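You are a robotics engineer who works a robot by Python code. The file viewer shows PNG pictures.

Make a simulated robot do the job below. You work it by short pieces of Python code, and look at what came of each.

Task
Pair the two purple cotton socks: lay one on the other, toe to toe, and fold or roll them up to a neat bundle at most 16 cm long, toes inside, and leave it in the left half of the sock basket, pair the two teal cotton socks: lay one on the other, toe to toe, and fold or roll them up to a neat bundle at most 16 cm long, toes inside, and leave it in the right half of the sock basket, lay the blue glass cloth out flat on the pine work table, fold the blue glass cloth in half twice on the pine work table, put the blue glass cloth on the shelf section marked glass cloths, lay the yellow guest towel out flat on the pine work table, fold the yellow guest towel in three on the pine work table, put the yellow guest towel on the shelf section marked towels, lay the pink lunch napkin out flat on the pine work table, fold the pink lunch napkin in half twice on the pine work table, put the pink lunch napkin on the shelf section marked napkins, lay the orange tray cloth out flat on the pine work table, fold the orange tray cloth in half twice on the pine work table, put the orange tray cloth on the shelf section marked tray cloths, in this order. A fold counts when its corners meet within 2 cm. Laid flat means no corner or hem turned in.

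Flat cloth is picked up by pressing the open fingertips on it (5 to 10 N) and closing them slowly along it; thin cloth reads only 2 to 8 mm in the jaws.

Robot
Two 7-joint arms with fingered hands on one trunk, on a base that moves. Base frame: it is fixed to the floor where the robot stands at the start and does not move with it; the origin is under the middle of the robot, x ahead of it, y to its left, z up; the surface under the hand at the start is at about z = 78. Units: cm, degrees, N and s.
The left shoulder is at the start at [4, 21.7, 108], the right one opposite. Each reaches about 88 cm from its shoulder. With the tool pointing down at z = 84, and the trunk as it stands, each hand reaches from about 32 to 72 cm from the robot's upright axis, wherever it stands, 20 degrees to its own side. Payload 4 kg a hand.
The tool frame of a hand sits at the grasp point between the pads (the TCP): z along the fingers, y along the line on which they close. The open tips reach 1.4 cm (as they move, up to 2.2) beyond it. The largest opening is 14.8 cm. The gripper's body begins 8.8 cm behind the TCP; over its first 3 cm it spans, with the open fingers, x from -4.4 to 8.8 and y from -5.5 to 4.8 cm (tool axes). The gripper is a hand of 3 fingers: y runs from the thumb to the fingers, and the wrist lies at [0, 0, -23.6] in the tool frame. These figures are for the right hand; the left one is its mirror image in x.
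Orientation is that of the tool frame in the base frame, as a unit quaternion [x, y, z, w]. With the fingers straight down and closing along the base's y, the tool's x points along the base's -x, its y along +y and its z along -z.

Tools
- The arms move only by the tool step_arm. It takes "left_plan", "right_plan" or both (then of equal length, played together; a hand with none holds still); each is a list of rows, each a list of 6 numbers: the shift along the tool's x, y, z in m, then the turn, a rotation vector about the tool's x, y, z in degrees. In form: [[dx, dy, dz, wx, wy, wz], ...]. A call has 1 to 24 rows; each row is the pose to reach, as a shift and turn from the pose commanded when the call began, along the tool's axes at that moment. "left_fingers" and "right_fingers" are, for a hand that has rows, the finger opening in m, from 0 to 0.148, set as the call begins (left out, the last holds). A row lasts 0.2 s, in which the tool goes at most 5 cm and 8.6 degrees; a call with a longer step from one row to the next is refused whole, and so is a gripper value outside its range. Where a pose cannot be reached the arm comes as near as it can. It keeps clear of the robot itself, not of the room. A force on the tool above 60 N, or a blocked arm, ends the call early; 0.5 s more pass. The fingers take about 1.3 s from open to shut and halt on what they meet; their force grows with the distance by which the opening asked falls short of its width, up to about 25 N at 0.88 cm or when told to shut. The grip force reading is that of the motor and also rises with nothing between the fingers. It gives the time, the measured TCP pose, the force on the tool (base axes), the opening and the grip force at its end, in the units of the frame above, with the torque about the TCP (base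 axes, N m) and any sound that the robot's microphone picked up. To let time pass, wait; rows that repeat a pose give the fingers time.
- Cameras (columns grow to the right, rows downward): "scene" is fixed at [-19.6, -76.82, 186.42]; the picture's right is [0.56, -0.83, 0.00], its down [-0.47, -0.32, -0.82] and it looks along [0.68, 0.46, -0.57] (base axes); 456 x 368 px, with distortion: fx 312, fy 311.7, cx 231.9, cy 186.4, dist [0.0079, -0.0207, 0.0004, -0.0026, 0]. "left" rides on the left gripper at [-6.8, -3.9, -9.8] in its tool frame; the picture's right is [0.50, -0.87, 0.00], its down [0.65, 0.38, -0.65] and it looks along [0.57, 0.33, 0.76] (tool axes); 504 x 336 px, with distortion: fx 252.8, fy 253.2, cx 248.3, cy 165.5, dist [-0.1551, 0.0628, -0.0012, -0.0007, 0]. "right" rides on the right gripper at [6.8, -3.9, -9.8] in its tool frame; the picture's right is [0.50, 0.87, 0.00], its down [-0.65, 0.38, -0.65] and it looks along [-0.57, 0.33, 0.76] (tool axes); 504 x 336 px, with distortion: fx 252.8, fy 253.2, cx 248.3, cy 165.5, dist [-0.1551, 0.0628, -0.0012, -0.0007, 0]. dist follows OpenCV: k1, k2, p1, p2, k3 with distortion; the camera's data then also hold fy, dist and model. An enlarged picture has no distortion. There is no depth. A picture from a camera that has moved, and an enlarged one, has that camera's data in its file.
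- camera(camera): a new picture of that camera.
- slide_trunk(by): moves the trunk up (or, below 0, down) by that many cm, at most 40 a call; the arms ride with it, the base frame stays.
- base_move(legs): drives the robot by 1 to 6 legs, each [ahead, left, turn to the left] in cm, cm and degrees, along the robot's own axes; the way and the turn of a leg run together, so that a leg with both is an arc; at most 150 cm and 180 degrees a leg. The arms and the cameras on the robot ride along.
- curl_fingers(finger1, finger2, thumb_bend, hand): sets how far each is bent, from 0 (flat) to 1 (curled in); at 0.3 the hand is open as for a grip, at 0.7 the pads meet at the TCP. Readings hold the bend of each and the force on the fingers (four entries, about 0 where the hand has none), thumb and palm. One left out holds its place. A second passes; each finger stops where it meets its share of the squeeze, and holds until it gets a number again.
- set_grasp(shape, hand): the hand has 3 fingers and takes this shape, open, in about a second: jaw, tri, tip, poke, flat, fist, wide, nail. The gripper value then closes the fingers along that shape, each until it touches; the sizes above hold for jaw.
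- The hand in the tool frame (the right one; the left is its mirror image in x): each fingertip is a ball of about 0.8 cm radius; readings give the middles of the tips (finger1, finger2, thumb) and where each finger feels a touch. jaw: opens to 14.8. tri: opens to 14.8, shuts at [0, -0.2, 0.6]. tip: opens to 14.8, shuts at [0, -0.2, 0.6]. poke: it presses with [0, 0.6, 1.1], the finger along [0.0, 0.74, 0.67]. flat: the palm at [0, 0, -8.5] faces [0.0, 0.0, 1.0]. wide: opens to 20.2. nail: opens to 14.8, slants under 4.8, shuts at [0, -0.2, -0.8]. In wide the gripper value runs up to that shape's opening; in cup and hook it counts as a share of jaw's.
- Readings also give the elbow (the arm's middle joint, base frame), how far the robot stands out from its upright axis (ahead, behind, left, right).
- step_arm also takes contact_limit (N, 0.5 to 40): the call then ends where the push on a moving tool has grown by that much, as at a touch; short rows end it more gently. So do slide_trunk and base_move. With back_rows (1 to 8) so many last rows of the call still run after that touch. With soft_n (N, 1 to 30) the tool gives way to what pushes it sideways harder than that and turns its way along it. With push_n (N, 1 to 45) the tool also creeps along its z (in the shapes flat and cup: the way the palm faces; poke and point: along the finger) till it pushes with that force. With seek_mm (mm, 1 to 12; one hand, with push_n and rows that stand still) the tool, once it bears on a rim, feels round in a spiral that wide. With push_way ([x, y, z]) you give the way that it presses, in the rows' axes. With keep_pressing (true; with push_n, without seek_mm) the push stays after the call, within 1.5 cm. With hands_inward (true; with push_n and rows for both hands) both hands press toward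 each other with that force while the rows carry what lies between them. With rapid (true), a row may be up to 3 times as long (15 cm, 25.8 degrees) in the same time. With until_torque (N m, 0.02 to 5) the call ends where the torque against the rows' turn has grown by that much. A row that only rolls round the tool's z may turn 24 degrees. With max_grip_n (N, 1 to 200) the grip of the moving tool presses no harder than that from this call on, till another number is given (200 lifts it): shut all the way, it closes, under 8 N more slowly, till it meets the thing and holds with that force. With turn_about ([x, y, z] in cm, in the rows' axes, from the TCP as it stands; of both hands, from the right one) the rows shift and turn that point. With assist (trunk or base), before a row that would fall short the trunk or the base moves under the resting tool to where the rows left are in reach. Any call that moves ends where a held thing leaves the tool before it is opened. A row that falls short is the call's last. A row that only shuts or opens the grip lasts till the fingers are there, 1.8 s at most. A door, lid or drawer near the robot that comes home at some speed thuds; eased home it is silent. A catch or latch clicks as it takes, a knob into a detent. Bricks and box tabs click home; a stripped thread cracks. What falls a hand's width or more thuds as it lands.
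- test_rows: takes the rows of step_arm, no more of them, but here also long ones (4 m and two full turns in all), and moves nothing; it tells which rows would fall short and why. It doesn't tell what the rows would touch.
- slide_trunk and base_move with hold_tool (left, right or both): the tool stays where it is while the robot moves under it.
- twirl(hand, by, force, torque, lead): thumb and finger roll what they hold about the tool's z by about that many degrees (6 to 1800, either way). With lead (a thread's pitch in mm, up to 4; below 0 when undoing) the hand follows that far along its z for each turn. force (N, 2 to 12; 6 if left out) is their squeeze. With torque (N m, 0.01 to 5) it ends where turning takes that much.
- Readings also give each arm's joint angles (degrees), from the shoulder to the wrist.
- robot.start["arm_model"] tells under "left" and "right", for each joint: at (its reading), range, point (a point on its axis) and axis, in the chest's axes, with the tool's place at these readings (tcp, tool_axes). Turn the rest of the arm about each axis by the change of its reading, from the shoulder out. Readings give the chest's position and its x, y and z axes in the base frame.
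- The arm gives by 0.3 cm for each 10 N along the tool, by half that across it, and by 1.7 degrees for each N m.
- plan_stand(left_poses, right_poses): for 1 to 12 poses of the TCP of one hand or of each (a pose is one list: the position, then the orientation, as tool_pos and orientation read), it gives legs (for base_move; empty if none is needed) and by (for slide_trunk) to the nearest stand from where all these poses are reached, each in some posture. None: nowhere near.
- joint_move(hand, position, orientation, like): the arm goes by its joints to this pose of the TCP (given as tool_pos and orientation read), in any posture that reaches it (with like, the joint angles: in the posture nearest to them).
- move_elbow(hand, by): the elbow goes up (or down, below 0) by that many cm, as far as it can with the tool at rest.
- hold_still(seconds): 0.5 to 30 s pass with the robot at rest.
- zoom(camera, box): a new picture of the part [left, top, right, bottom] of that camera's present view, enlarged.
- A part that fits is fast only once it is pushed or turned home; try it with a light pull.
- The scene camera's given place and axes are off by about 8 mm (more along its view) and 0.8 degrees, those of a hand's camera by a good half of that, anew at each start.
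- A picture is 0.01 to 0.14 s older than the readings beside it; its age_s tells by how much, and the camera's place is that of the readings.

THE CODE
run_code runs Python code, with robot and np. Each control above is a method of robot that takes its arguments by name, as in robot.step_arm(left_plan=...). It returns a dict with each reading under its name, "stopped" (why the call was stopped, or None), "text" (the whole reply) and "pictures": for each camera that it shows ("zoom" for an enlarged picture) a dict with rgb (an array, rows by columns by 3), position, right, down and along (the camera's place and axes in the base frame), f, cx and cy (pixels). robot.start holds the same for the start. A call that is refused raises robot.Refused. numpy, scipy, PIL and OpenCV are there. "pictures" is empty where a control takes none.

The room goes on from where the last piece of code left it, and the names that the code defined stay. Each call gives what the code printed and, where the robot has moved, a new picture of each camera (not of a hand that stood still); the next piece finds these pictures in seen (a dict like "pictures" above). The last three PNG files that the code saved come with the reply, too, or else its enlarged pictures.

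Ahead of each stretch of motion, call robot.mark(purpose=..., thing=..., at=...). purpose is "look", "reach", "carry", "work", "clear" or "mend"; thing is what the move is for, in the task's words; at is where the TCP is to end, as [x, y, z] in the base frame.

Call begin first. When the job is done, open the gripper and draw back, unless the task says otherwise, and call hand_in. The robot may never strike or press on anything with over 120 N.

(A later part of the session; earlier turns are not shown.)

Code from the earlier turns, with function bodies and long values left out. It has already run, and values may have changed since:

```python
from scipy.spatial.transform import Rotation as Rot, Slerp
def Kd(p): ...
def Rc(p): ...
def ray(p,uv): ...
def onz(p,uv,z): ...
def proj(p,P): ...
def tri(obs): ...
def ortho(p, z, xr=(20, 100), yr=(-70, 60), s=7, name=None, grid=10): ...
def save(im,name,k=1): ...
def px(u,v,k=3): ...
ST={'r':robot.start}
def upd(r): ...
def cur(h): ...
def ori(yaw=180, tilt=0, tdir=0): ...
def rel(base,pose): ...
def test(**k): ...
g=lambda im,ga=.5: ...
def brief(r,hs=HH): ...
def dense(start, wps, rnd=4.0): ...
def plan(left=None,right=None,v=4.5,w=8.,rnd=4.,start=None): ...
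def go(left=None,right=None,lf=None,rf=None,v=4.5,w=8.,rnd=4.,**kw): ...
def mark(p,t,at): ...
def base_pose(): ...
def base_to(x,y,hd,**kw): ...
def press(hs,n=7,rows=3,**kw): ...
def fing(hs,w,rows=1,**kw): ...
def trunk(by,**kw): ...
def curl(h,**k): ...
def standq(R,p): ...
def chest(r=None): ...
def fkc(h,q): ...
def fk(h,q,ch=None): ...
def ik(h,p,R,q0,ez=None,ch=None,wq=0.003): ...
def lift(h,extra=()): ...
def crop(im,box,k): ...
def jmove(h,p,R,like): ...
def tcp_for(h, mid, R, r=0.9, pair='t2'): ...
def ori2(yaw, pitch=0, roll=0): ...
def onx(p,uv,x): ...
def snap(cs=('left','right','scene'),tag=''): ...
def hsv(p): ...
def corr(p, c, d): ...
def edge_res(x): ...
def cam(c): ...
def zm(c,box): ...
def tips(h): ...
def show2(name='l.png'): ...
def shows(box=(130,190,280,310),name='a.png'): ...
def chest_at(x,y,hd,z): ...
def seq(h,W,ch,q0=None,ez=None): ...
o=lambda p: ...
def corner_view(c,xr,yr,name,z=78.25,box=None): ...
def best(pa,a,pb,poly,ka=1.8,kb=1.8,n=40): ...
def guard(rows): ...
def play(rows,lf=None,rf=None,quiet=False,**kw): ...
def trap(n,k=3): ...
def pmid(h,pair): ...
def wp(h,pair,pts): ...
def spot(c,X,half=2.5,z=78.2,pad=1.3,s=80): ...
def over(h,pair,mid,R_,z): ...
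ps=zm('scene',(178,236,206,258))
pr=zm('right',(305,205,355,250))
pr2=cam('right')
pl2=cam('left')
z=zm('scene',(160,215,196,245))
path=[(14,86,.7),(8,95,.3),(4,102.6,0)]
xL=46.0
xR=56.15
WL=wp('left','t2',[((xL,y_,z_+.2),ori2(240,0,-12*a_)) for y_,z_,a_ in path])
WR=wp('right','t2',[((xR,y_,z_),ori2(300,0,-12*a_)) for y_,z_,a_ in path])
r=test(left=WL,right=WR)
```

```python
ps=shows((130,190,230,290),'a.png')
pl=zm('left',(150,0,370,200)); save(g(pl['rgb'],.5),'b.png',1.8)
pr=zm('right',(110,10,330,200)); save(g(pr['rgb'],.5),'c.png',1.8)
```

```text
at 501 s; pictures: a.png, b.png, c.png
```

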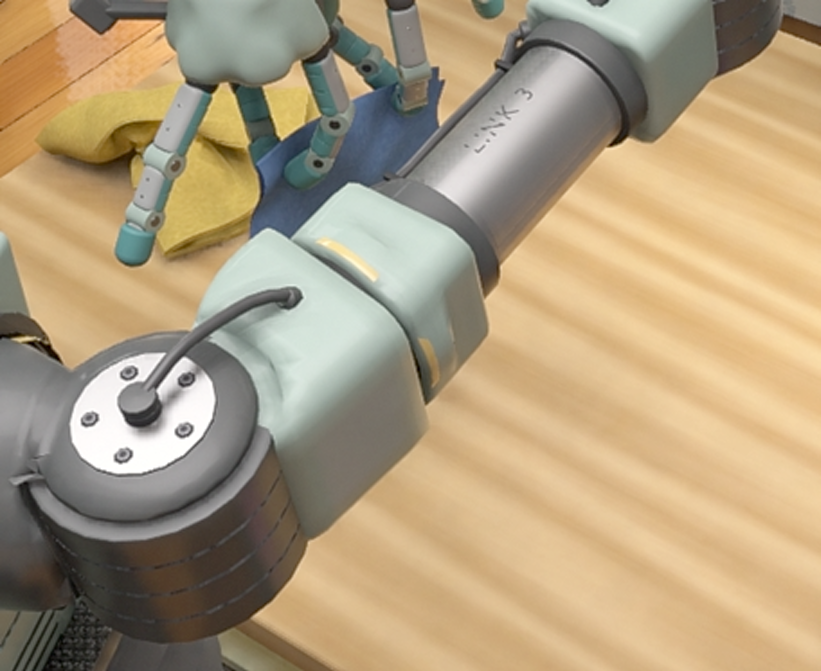

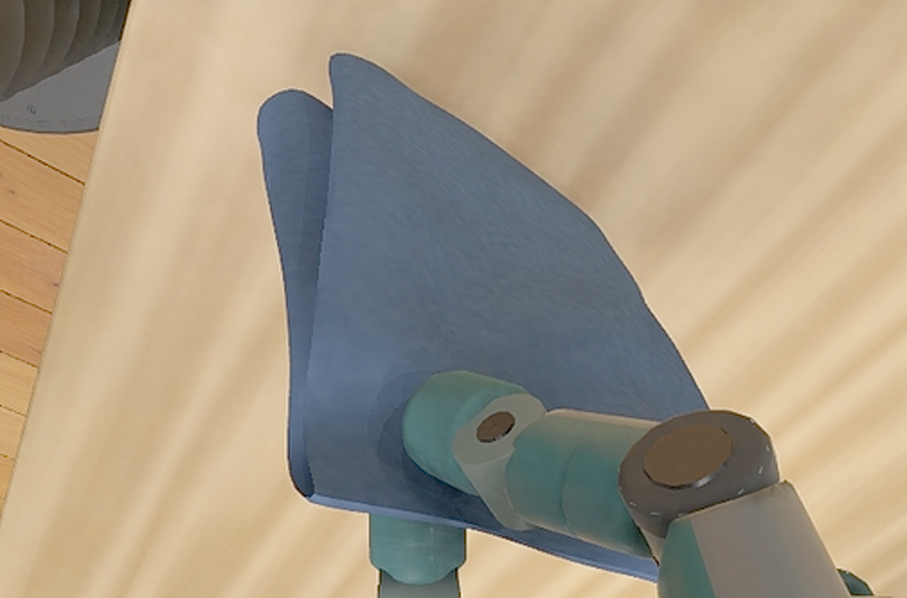

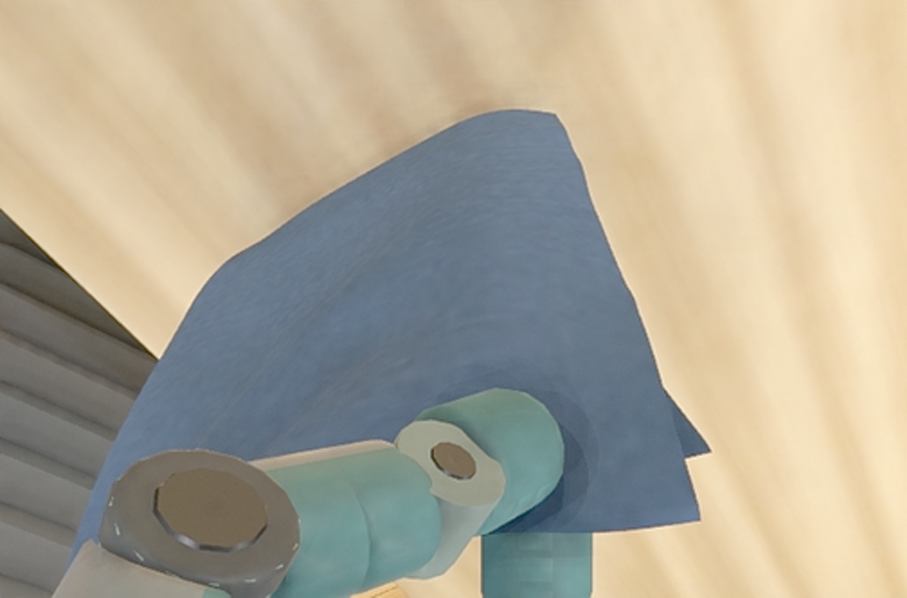

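```python
mark('mend','blue glass cloth',(40,-22,103))
base_to(-8,-4.6,0)
print(cur('left')[0],cur('right')[0],ST['r']['chest position'])
def pair_rows(c0,c1,a0,a1,n,gap,mL,mR,pitch0=0,pitch1=0):
    # a: heading from the left pinch to the right pinch
    L=[];Rr=[]
    for s in trap(n,2):
        c=c0+(c1-c0)*s; a=a0+(a1-a0)*s; u=np.array([np.cos(np.radians(a)),np.sin(np.radians(a)),0]); pt_=pitch0+(pitch1-pitch0)*s
        R1=ori2(240+a,pt_); R2=ori2(300+a,pt_)
        L.append((c-u*gap/2+[0,0,.15]-R1.apply(mL),R1)); Rr.append((c+u*gap/2-[0,0,.15]-R2.apply(mR),R2))
    return {'left':L,'right':Rr}
mL=pmid('left','t2'); mR=pmid('right','t2')
aL=cur('left')[0]+cur('left')[1].apply(mL); aR=cur('right')[0]+cur('right')[1].apply(mR)
v0=aR-aL; a0=np.degrees(np.arctan2(v0[1],v0[0])); print(aL,aR,a0,np.linalg.norm(v0))
rows=pair_rows((aL+aR)/2,np.array([29.5,-4.6,102.8]),a0,-90,14,10.15,mL,mR)
r=test(**rows)
```

```text
base [-8.26, -5.44, 0.1] None
[ 35.09 -14.94 103.24] [ 44.99 -19.95 102.66] [-7.57, -4.96, 119.49]
[ 35.22 -15.59 102.79] [ 44.38 -20.25 102.3 ] -26.921295907310917 10.290435271809832
every row is in reach
left fingertips at the last pose, as now bent (base frame): [[30.0, 11.7, 104.4], [28.5, 0.2, 102.8], [30.3, 0.7, 103.1]]
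right fingertips at the last pose, as now bent (base frame): [[29.8, -19.5, 103.1], [28.6, -9.5, 102.6], [30.1, -10.0, 102.8]]
at 503 s; pictures: scene, right, left
```

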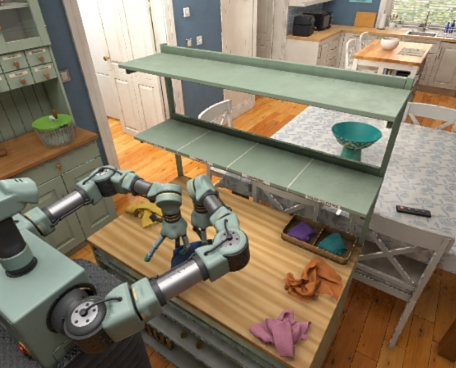

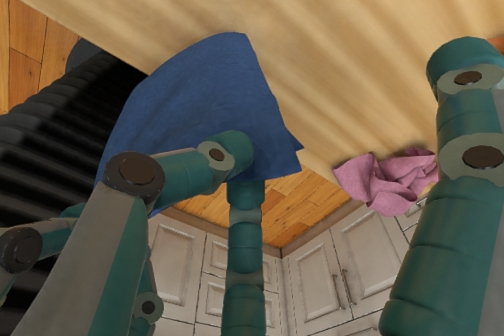

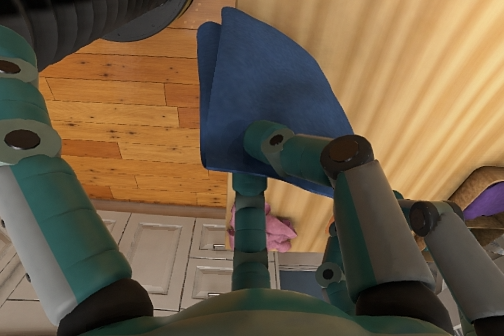

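```python
mark('mend','blue glass cloth',rows['right'][-1][0])
play(rows)
ps=shows((120,220,220,320),'a.png')
pl=zm('left',(150,0,370,200)); save(g(pl['rgb'],.5),'b.png',1.8)
pr=zm('right',(110,10,330,200)); save(g(pr['rgb'],.5),'c.png',1.8)
```

```text
L p [29.91, 0.88, 103.4] F [-0.3, -0.2, -0.9] w 9.57 g 0.0 q [103, 24, -90, 120, -112, 107, 32] el [30, 29, 127]
R p [29.88, -10.1, 103.08] F [0.1, 0.2, -0.6] w 8.01 g 0.1 q [89, 22, -74, 120, -131, 131, 22] el [31, -37, 120]
at 508 s; pictures: scene, right, left, a.png, b.png, c.png
```

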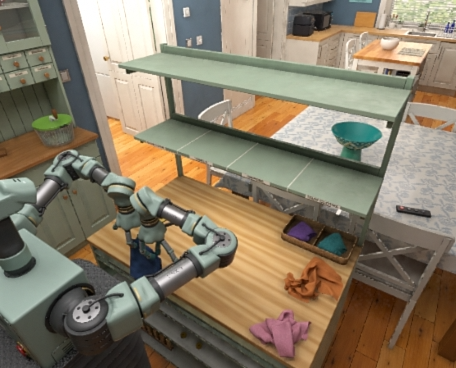

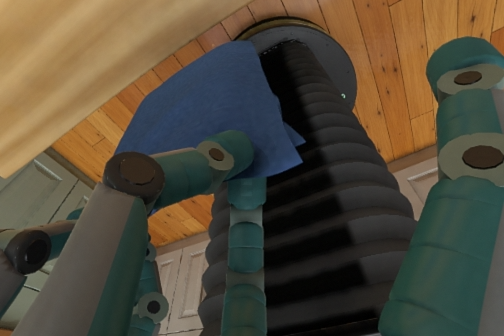

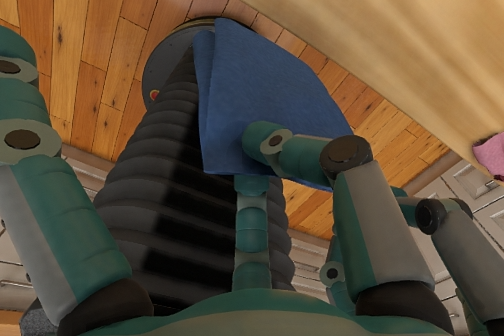

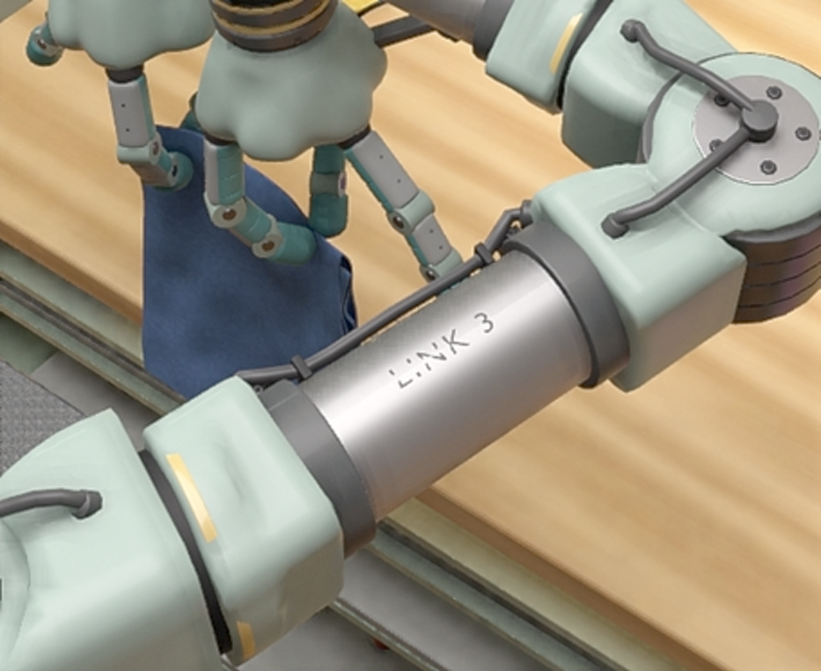

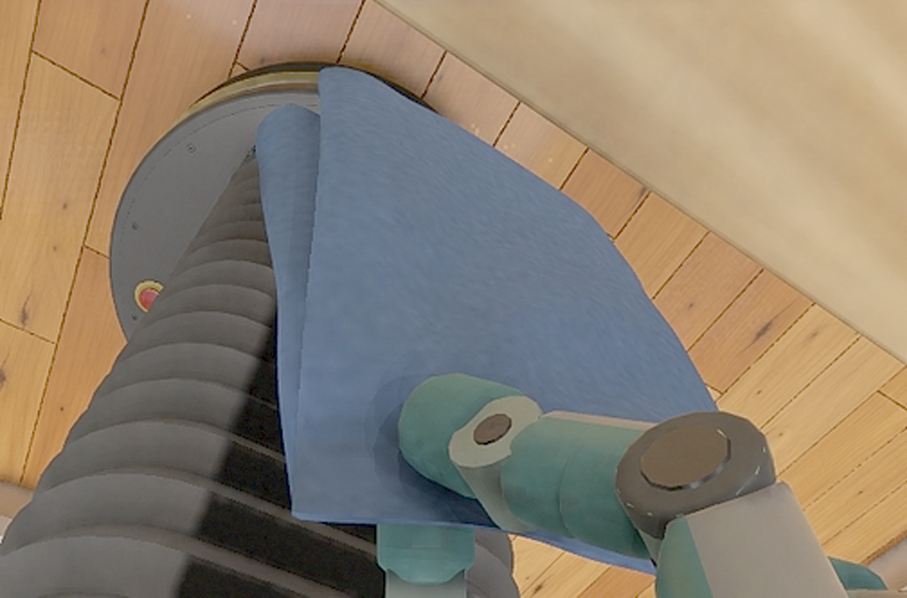

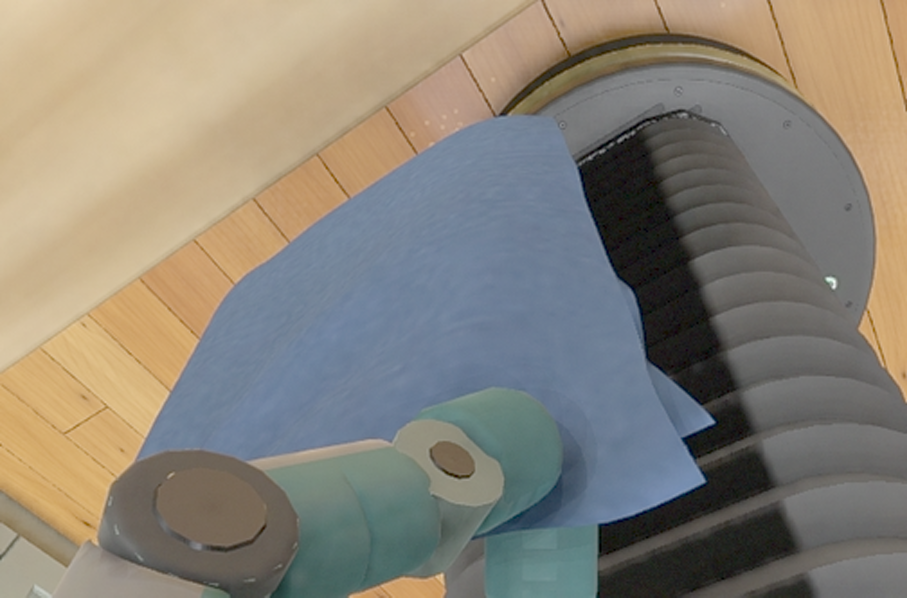

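```python
for pe in (-20,-14,-8,0):
    path=[(30.3,93.,0),(35.5,89.5,.4),(46,85.2,.8),(56.8,82.3,1)]
    WL=wp('left','t2',[((x_,0.48,z_+.15),ori2(150,pe*a_)) for x_,z_,a_ in path])
    WR=wp('right','t2',[((x_,-9.68,z_-.15),ori2(210,pe*a_)) for x_,z_,a_ in path])
    r=test(left=WL,right=WR)
    if 'every row is in reach' in r['text']: break
print(pe)
if 'every row is in reach' in r['text']:
    mark('work','blue glass cloth',WR[-1][0])
    go(left=WL,right=WR,v=2.2,rnd=3)
    ps=shows((130,220,230,310),'a.png')
    print(tips('left'),tips('right'))
    pl=cam('left'); save(g(pl['rgb'],.6),'b.png',2)
    pr=cam('right'); save(g(pr['rgb'],.6),'c.png',2)
```

```text
left hand would fall short: row 4 (row 4: the arm is stretched; short by 7.7 cm and 2.0 degrees; no clear posture reaches the last pose from here; it does with the base 20.0 cm ahead and 0.0 to the left; with assist the robot looks for a place from which the rows are in reach)
right hand would fall short: row 4 (row 4: the arm is stretched; short by 7.6 cm and 2.0 degrees; no clear posture reaches the last pose from here; it does with the base 20.0 cm ahead and 0.0 to the left; with assist the robot looks for a place from which the rows are in reach)
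left fingertips at the last pose, as now bent (base frame): [[58.0, 11.9, 83.7], [56.1, 0.2, 82.6], [57.8, 0.9, 82.4]]
right fingertips at the last pose, as now bent (base frame): [[57.3, -19.4, 82.3], [56.0, -9.5, 82.3], [57.5, -9.9, 81.9]]
left hand would fall short: row 4 (row 4: the arm is stretched; short by 5.7 cm and 2.0 degrees; no clear posture reaches the last pose from here; it does with the base 10.0 cm ahead and 0.0 to the left and the trunk moved by -15.0; it does with the tool turned by [-15.0, -26.0, 3.0] degrees about the base axes; with assist the robot looks for a place from which the rows are in reach)
right hand would fall short: row 4 (row 4: the arm is stretched; short by 5.6 cm and 1.0 degrees; no clear posture reaches the last pose from here; it does with the base 10.0 cm ahead and 0.0 to the left and the trunk moved by -15.0; it does with the tool turned by [15.0, -26.0, -4.0] degrees about the base axes; with assist the robot looks for a place from which the rows are in reach)
left fingertips at the last pose, as now bent (base frame): [[57.9, 11.8, 83.8], [56.1, 0.2, 82.5], [57.8, 0.9, 82.4]]
right fingertips at the last pose, as now bent (base frame): [[57.3, -19.4, 82.3], [56.0, -9.5, 82.2], [57.5, -9.9, 82.0]]
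left hand would fall short: row 4 (row 4: the arm is stretched; short by 3.5 cm and 1.0 degrees; no clear posture reaches the last pose from here; it does with the base 10.0 cm ahead and 0.0 to the left; it does with the tool turned by [-15.0, -26.0, 2.0] degrees about the base axes; with assist the robot looks for a place from which the rows are in reach)
right hand would fall short: row 4 (row 4: the arm is stretched; short by 3.5 cm and 1.0 degrees; no clear posture reaches the last pose from here; it does with the base 10.0 cm ahead and 0.0 to the left; it does with the tool turned by [15.0, -26.0, -2.0] degrees about the base axes; with assist the robot looks for a place from which the rows are in reach)
left fingertips at the last pose, as now bent (base frame): [[57.7, 11.8, 83.9], [56.1, 0.2, 82.5], [57.8, 0.9, 82.5]]
right fingertips at the last pose, as now bent (base frame): [[57.3, -19.4, 82.4], [56.0, -9.5, 82.1], [57.5, -9.9, 82.1]]
left hand would fall short: row 4 (row 4: the arm is stretched; short by 0.4 cm and 0.0 degrees; the last pose is in reach with the trunk moved by -5.0 cm; with assist the robot looks for a place from which the rows are in reach)
right hand would fall short: row 4 (row 4: the arm is stretched; short by 0.5 cm and 0.0 degrees; the last pose is in reach with the trunk moved by -5.0 cm; with assist the robot looks for a place from which the rows are in reach)
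left fingertips at the last pose, as now bent (base frame): [[57.5, 11.8, 84.0], [56.1, 0.2, 82.4], [57.8, 0.9, 82.7]]
right fingertips at the last pose, as now bent (base frame): [[57.2, -19.4, 82.5], [56.0, -9.5, 82.0], [57.5, -9.9, 82.2]]
0
at 508 s; pictures: scene
```

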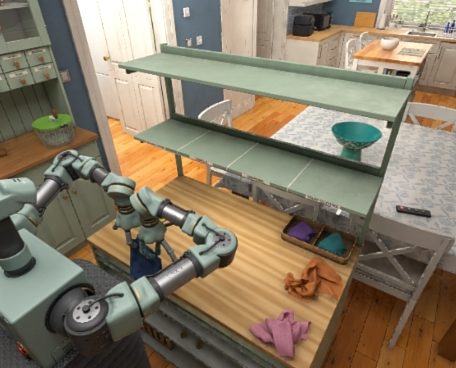

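```python
mark('work','blue glass cloth',(57.2,-10,82.7))
trunk(-10)
print(cur('left')[0],cur('right')[0])
for pe in (-4,0,4):
    path=[(35.,90,.4),(46,85.2,.8),(56.8,82.3,1)]
    WL=wp('left','t2',[((x_,0.48,z_+.15),ori2(150,pe*a_)) for x_,z_,a_ in path])
    WR=wp('right','t2',[((x_,-9.68,z_-.15),ori2(210,pe*a_)) for x_,z_,a_ in path])
    r=robot.test_rows(left_plan=[rel(cur('left'),q) for q in WL],right_plan=[rel(cur('right'),q) for q in WR])
    if 'every row is in reach' in r['text']: break
print(pe,r['text'][:200])
if 'every row is in reach' in r['text']:
    go(left=WL,right=WR,v=2.2,rnd=3)
    ps=shows((130,220,230,310),'a.png')
    print(tips('left'),tips('right'))
    pl=cam('left'); save(g(pl['rgb'],.6),'b.png',2)
    pr=cam('right'); save(g(pr['rgb'],.6),'c.png',2)
```

```text
chest [-7.78, -4.84, 109.54] None
[29.86  0.92 93.68] [ 29.83 -10.1   93.16]
0 every row is in reach
left fingertips at the last pose, as now bent (base frame): [[57.6, 11.7, 83.8], [56.2, 0.1, 82.2], [57.8, 0.7, 82.5]]
right fingertips at the last pose, as now bent (base frame)
L p [57.9, 0.7, 82.87] F [0.4, -0.6, 0.6] w 9.56 g 0.0 q [90, -2, -103, 30, -110, 100, -29] el [32, 13, 109]
R p [57.24, -10.0, 82.48] F [0.0, 0.4, 0.0] w 8.01 g 0.1 q [86, 0, -88, 34, -128, 107, -30] el [32, -23, 107]
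[[57.82 11.53 83.91]
 [56.49 -0.1  82.22]
 [58.07  0.53 82.62]] [[ 57.18 -19.39  82.5 ]
 [ 55.93  -9.46  82.09]
 [ 57.48  -9.82  82.23]]
at 515 s; pictures: scene, right, left, a.png, b.png, c.png
```

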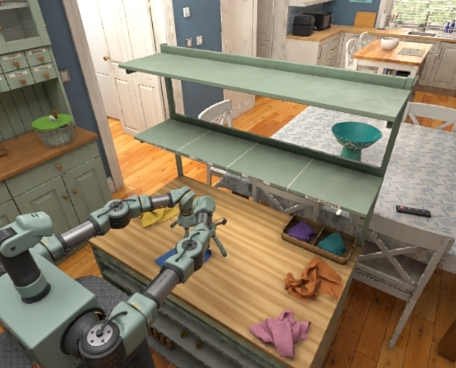

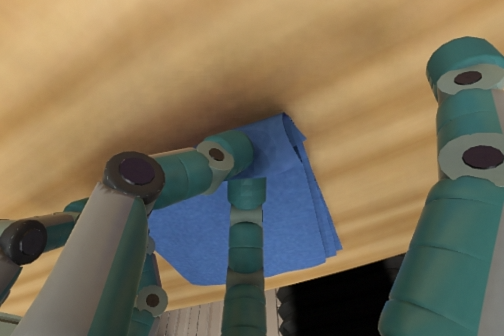

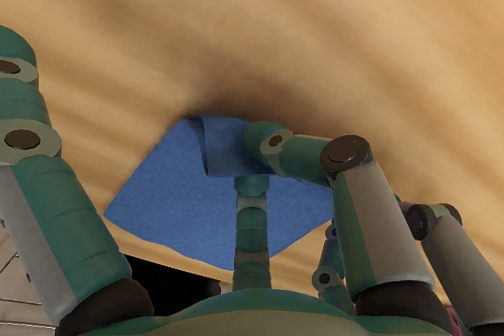

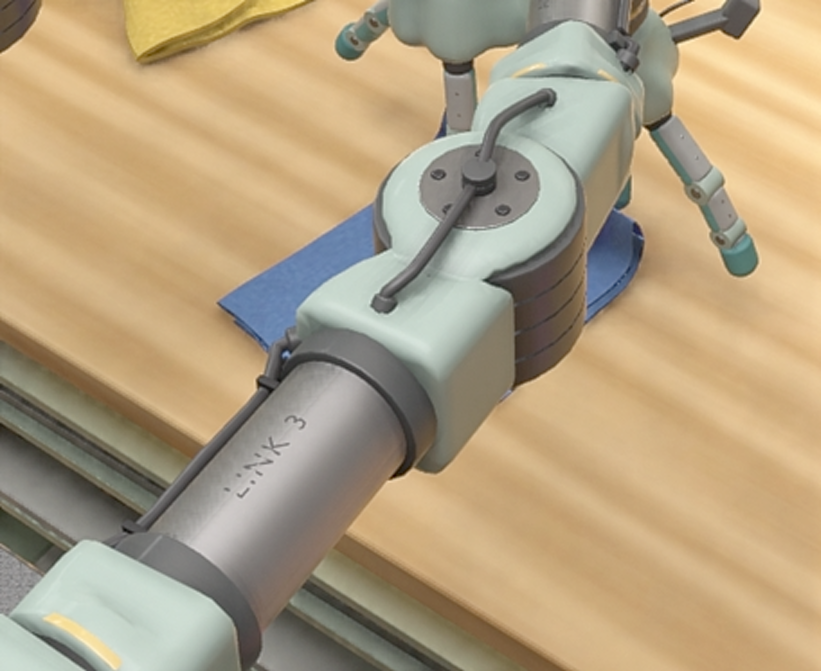

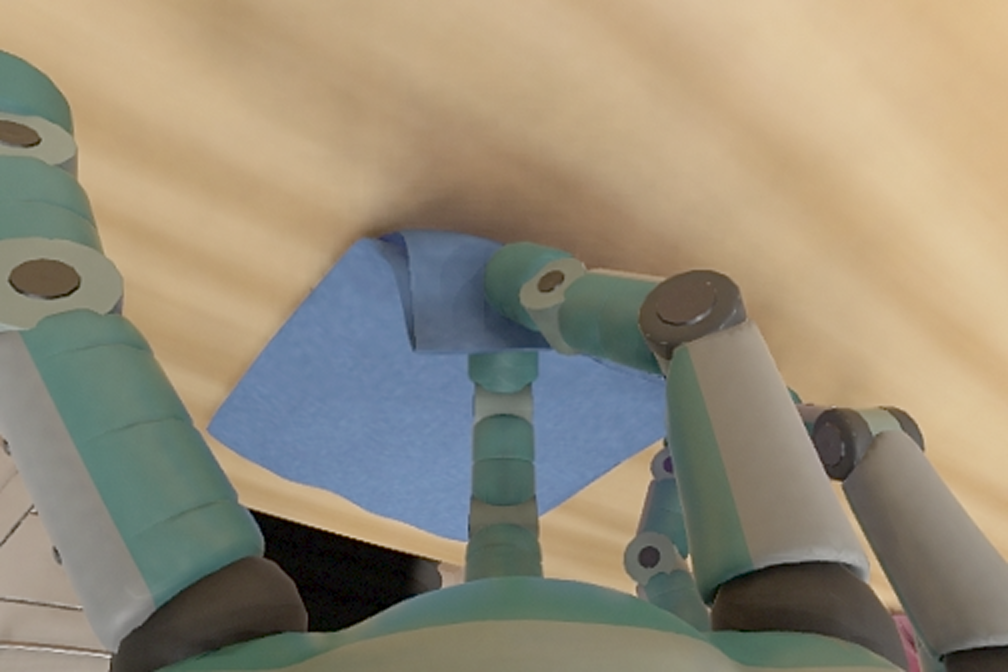

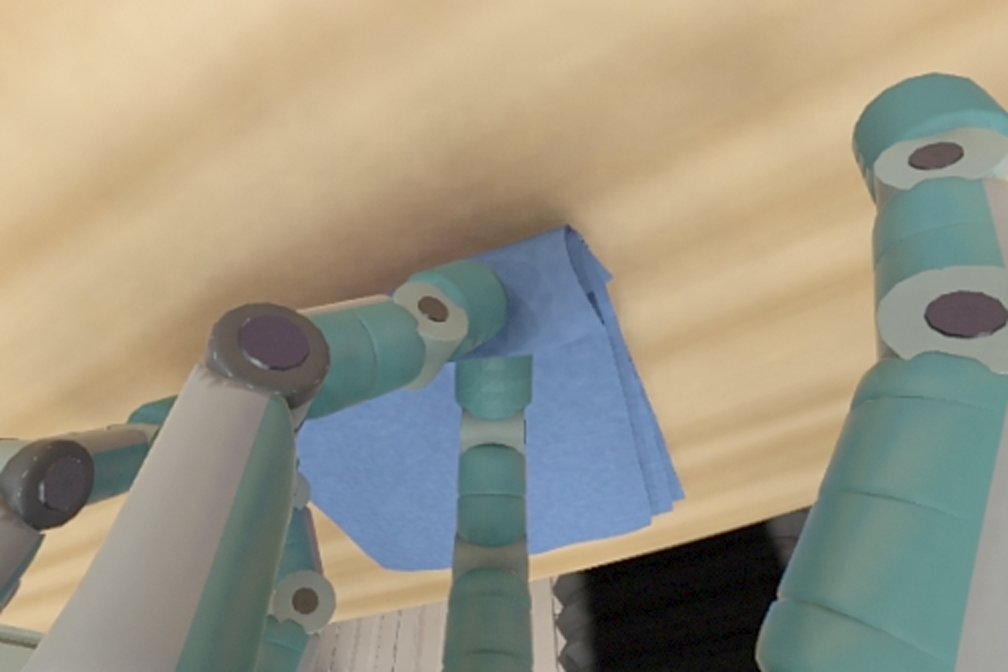

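```python
pr=zm('right',(305,225,360,275)); save(g(pr['rgb'],.55),'a.png',1.8)
p2=cam('right'); save(g(ortho(p2,78.25,(34,60),(-16,10),31,grid=2)[0],.7),'b.png')
ps=zm('scene',(148,245,178,272)); save(g(ps['rgb'],.6),'c.png',1.8)
```

```text
at 515 s; pictures: a.png, b.png, c.png
```

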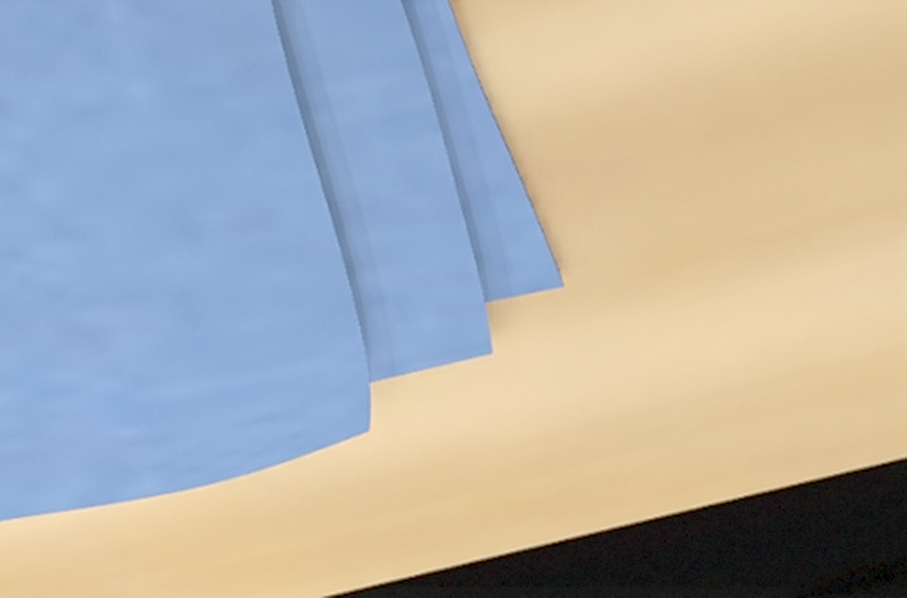

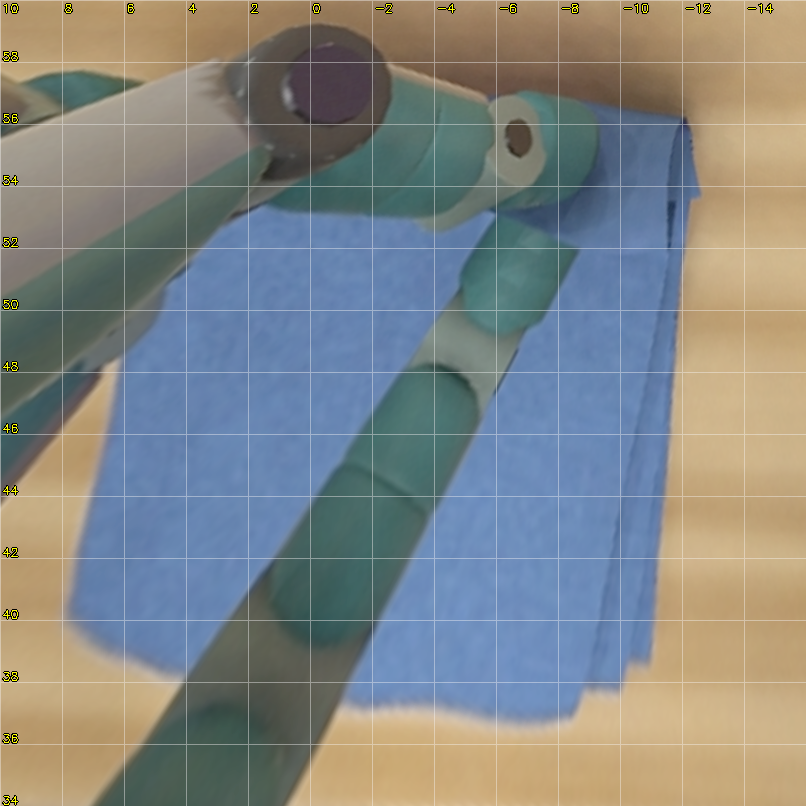

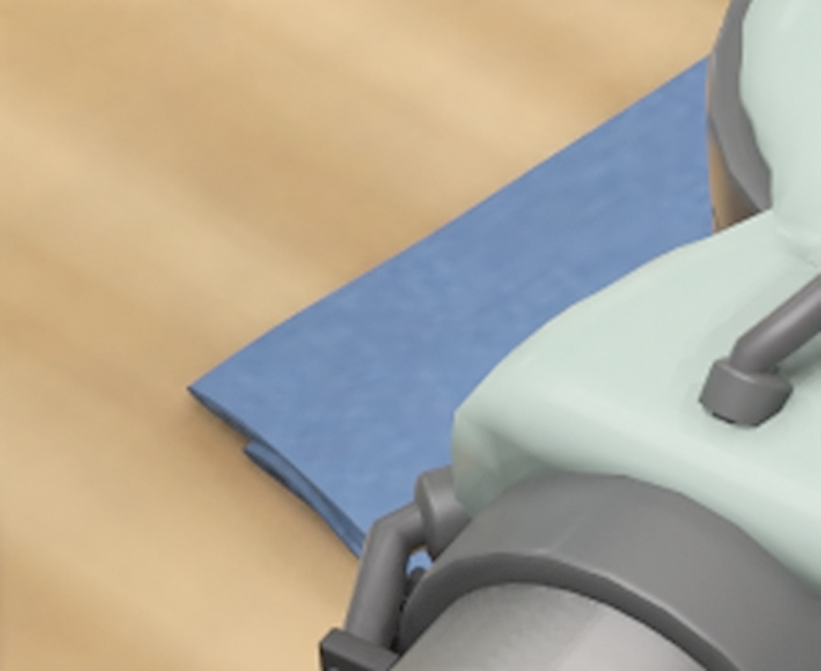

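```python
mL=pmid('left','t2'); mR=pmid('right','t2')
def tilted(cR,ang,gap=10.15,rigid=1.):
    Q=Rot.from_rotvec([-np.radians(ang),0,0]); Qh=Rot.from_rotvec([-np.radians(ang*rigid),0,0])
    R1=Qh*ori(150); R2=Qh*ori(210); cR=np.array(cR,float); cL=cR+Q.apply([0,gap,.3])
    return (cL-R1.apply(mL),R1),(cR-R2.apply(mR),R2)
w1=tilted((51,-9.7,92),0); w2=tilted((45,-9.7,103),8); w3=tilted((44,-9.7,106),34)
print(w3[0][0],w3[1][0])
r=test(left=[w1[0],w2[0],w3[0]],right=[w1[1],w2[1],w3[1]])
if 'every row is in reach' in r['text']:
    mark('mend','blue glass cloth',w3[1][0])
    go(left=[w1[0],w2[0],w3[0]],right=[w1[1],w2[1],w3[1]],v=3,w=5,rnd=3)
```

```text
[ 44.62  -0.47 100.67] [ 44.53  -9.82 106.47]
every row is in reach
left fingertips at the last pose, as now bent (base frame): [[44.3, 9.3, 95.4], [42.9, -1.3, 100.6], [44.6, -0.6, 100.5]]
right fingertips at the last pose, as now bent (base frame): [[44.5, -17.7, 111.7], [43.3, -9.8, 105.8], [44.8, -9.9, 106.1]]
L p [44.28, -0.25, 100.68] F [0.5, -0.5, 0.0] w 9.55 g 0.0 q [94, 33, -75, 92, -97, 92, 3] el [28, 34, 112]
R p [44.57, -9.89, 106.55] F [-0.6, 0.1, -0.2] w 8.02 g 0.1 q [122, -7, -116, 59, -126, 146, -34] el [27, -19, 127]
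at 519 s; pictures: scene, right, left
```

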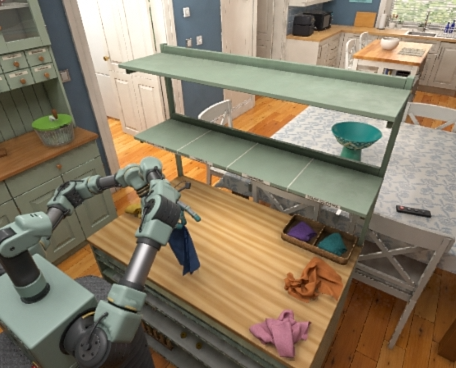

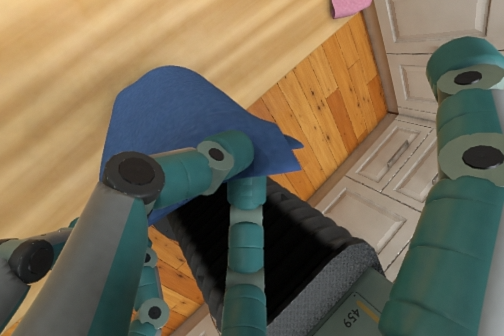

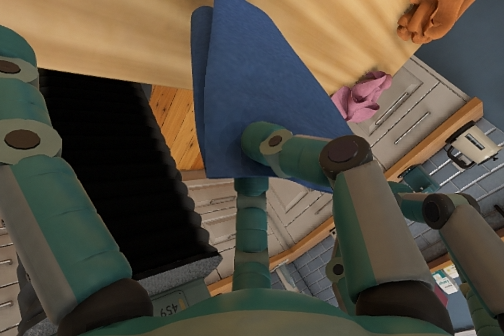

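```python
ps=shows((125,195,225,305),'a.png')
pl=cam('left'); save(g(pl['rgb'],.5),'b.png',2)
pr=cam('right'); save(g(pr['rgb'],.5),'c.png',2)
```

```text
at 522 s; pictures: a.png, b.png, c.png
```

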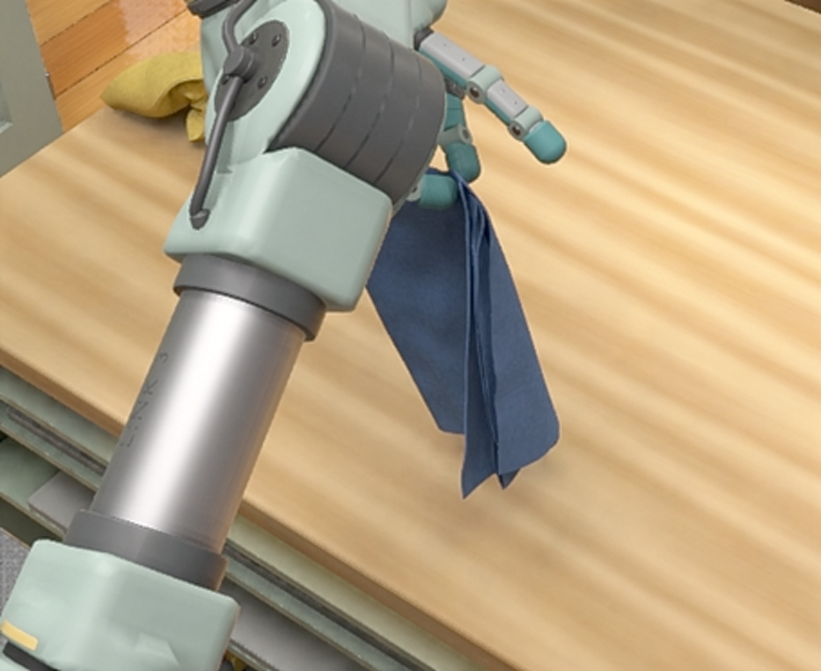

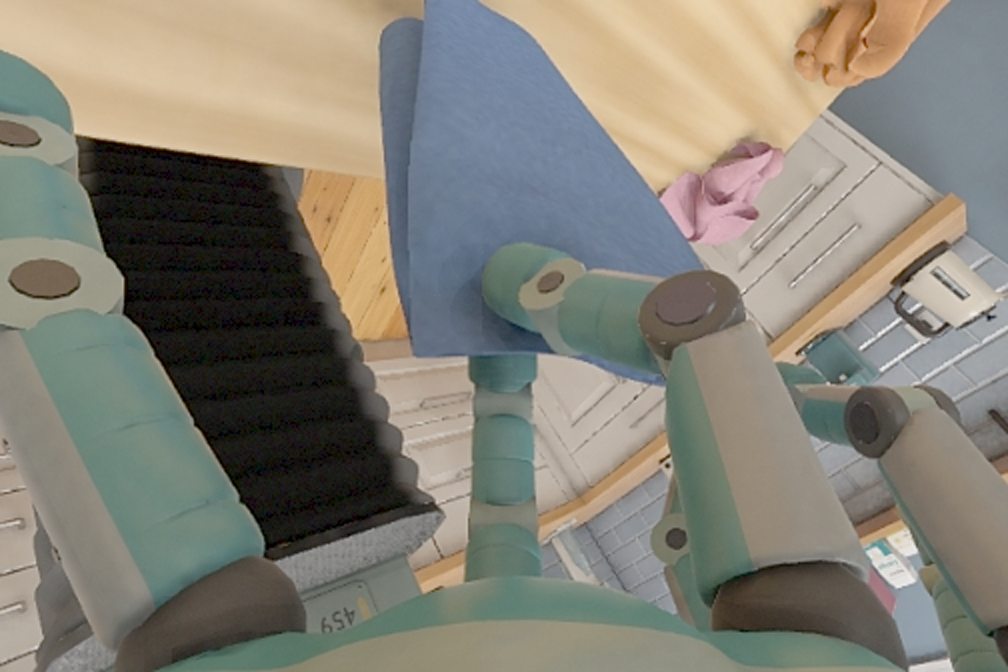

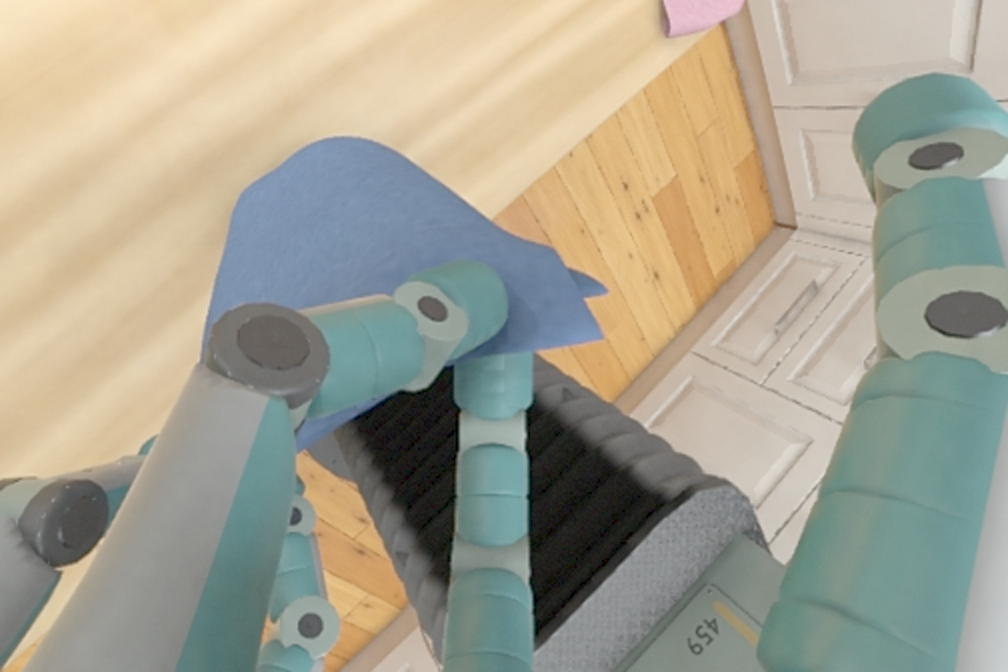

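```python
pl0=pl; ps0=ps
mark('mend','blue glass cloth',cur('left')[0])
curl('left',finger2=.61,thumb_bend=.63)
```

```text
left bend [0.06, 0.61, 0.63] tips [[-9.34, 5.48, -1.01], [2.06, 1.27, 0.59], [-0.07, -2.01, 0.54]] w 10.64 g 0.1 ff [0.0, 0.0, 0.1, 0.0, 0.0, 0.0] F [1.2, 0.5, 1.3] None
at 523 s; pictures: scene, left
```

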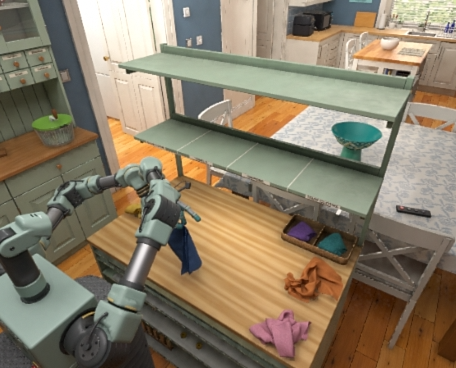

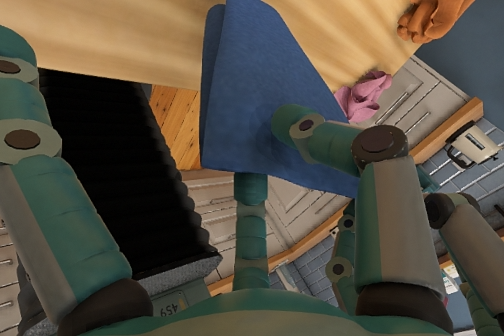

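```python
ps=shows((125,195,225,305),'a.png')
pl=cam('left'); save(g(pl['rgb'],.5),'b.png',2)
pr=cam('right'); save(g(pr['rgb'],.5),'c.png',2)
```

```text
at 525 s; pictures: a.png, b.png, c.png
```

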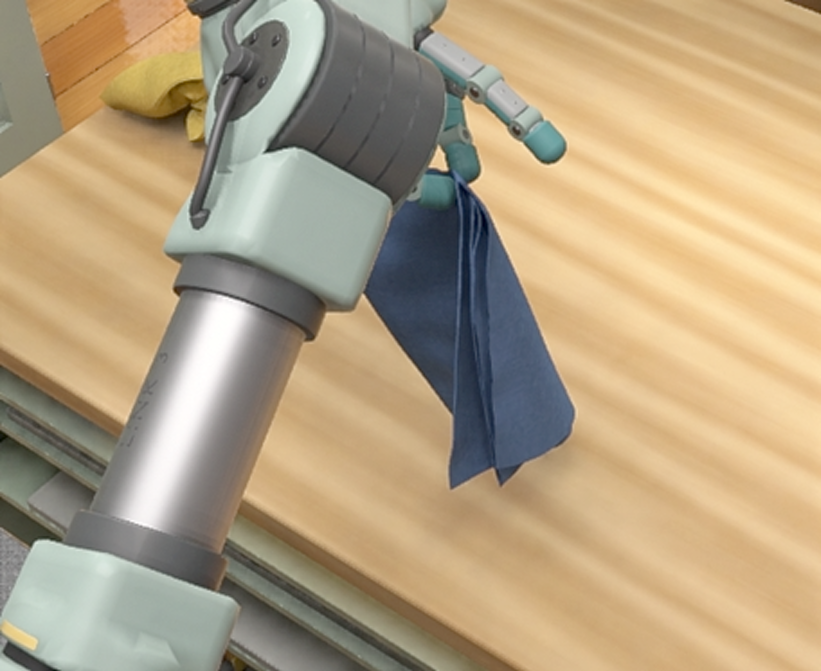

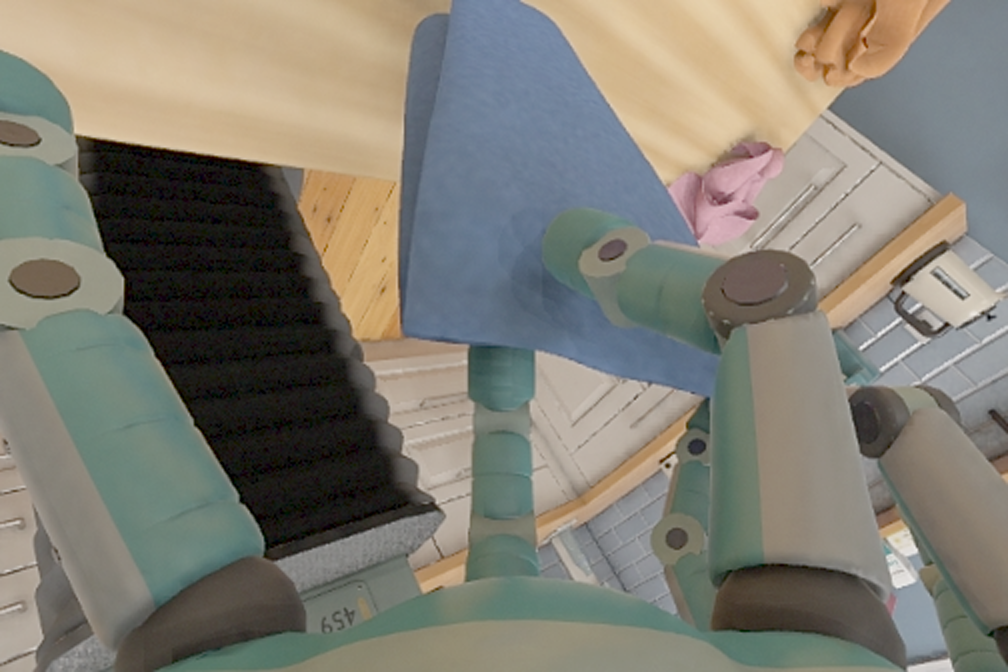

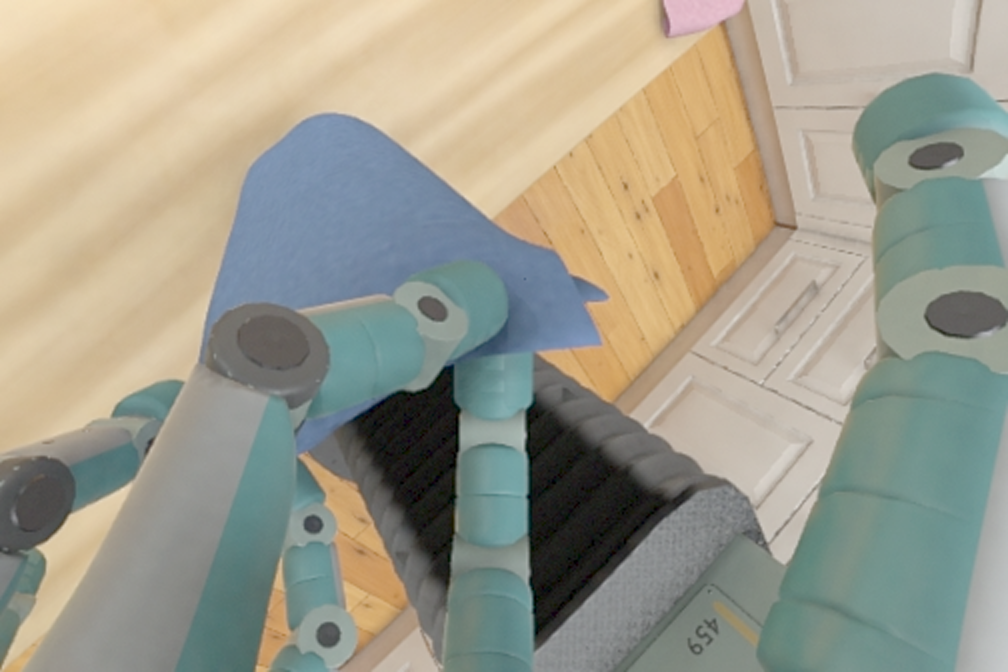

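```python
curl('left',finger2=.75,thumb_bend=.75)
mL=pmid('left','t2'); mR=pmid('right','t2')
w=tilted((38,-9.7,103.5),-4,gap=10.1)
mark('mend','blue glass cloth',w[1][0])
go(left=[w[0]],right=[w[1]],v=2.5,w=5)
```

```text
left bend [0.06, 0.66, 0.7] tips [[-9.34, 5.48, -1.01], [1.18, 1.05, 0.44], [0.04, -0.48, 0.31]] w 9.67 g 0.0 ff [0.1, 0.0, 0.1, 0.0, 0.0, 0.0] F [-1.3, -1.3, 0.5] None
L p [38.63, 0.53, 104.77] F [-0.3, 0.6, 0.0] w 9.67 g 0.1 q [118, 17, -96, 91, -105, 119, 3] el [27, 25, 126]
R p [38.56, -10.28, 103.76] F [-0.2, 0.3, -0.1] w 8.01 g 0.0 q [104, 21, -76, 95, -121, 130, 1] el [30, -37, 119]
at 529 s; pictures: scene, right, left
```

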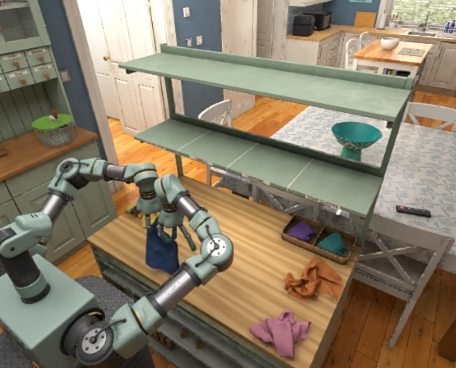

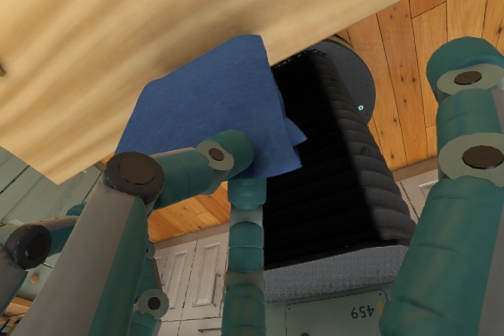

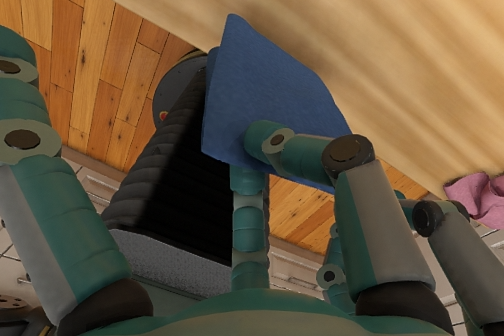

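```python
ps=shows((125,205,225,315),'a.png')
pl=zm('left',(150,0,370,200)); save(g(pl['rgb'],.5),'b.png',1.8)
pr=zm('right',(110,10,330,200)); save(g(pr['rgb'],.5),'c.png',1.8)
```

```text
at 530 s; pictures: a.png, b.png, c.png
```

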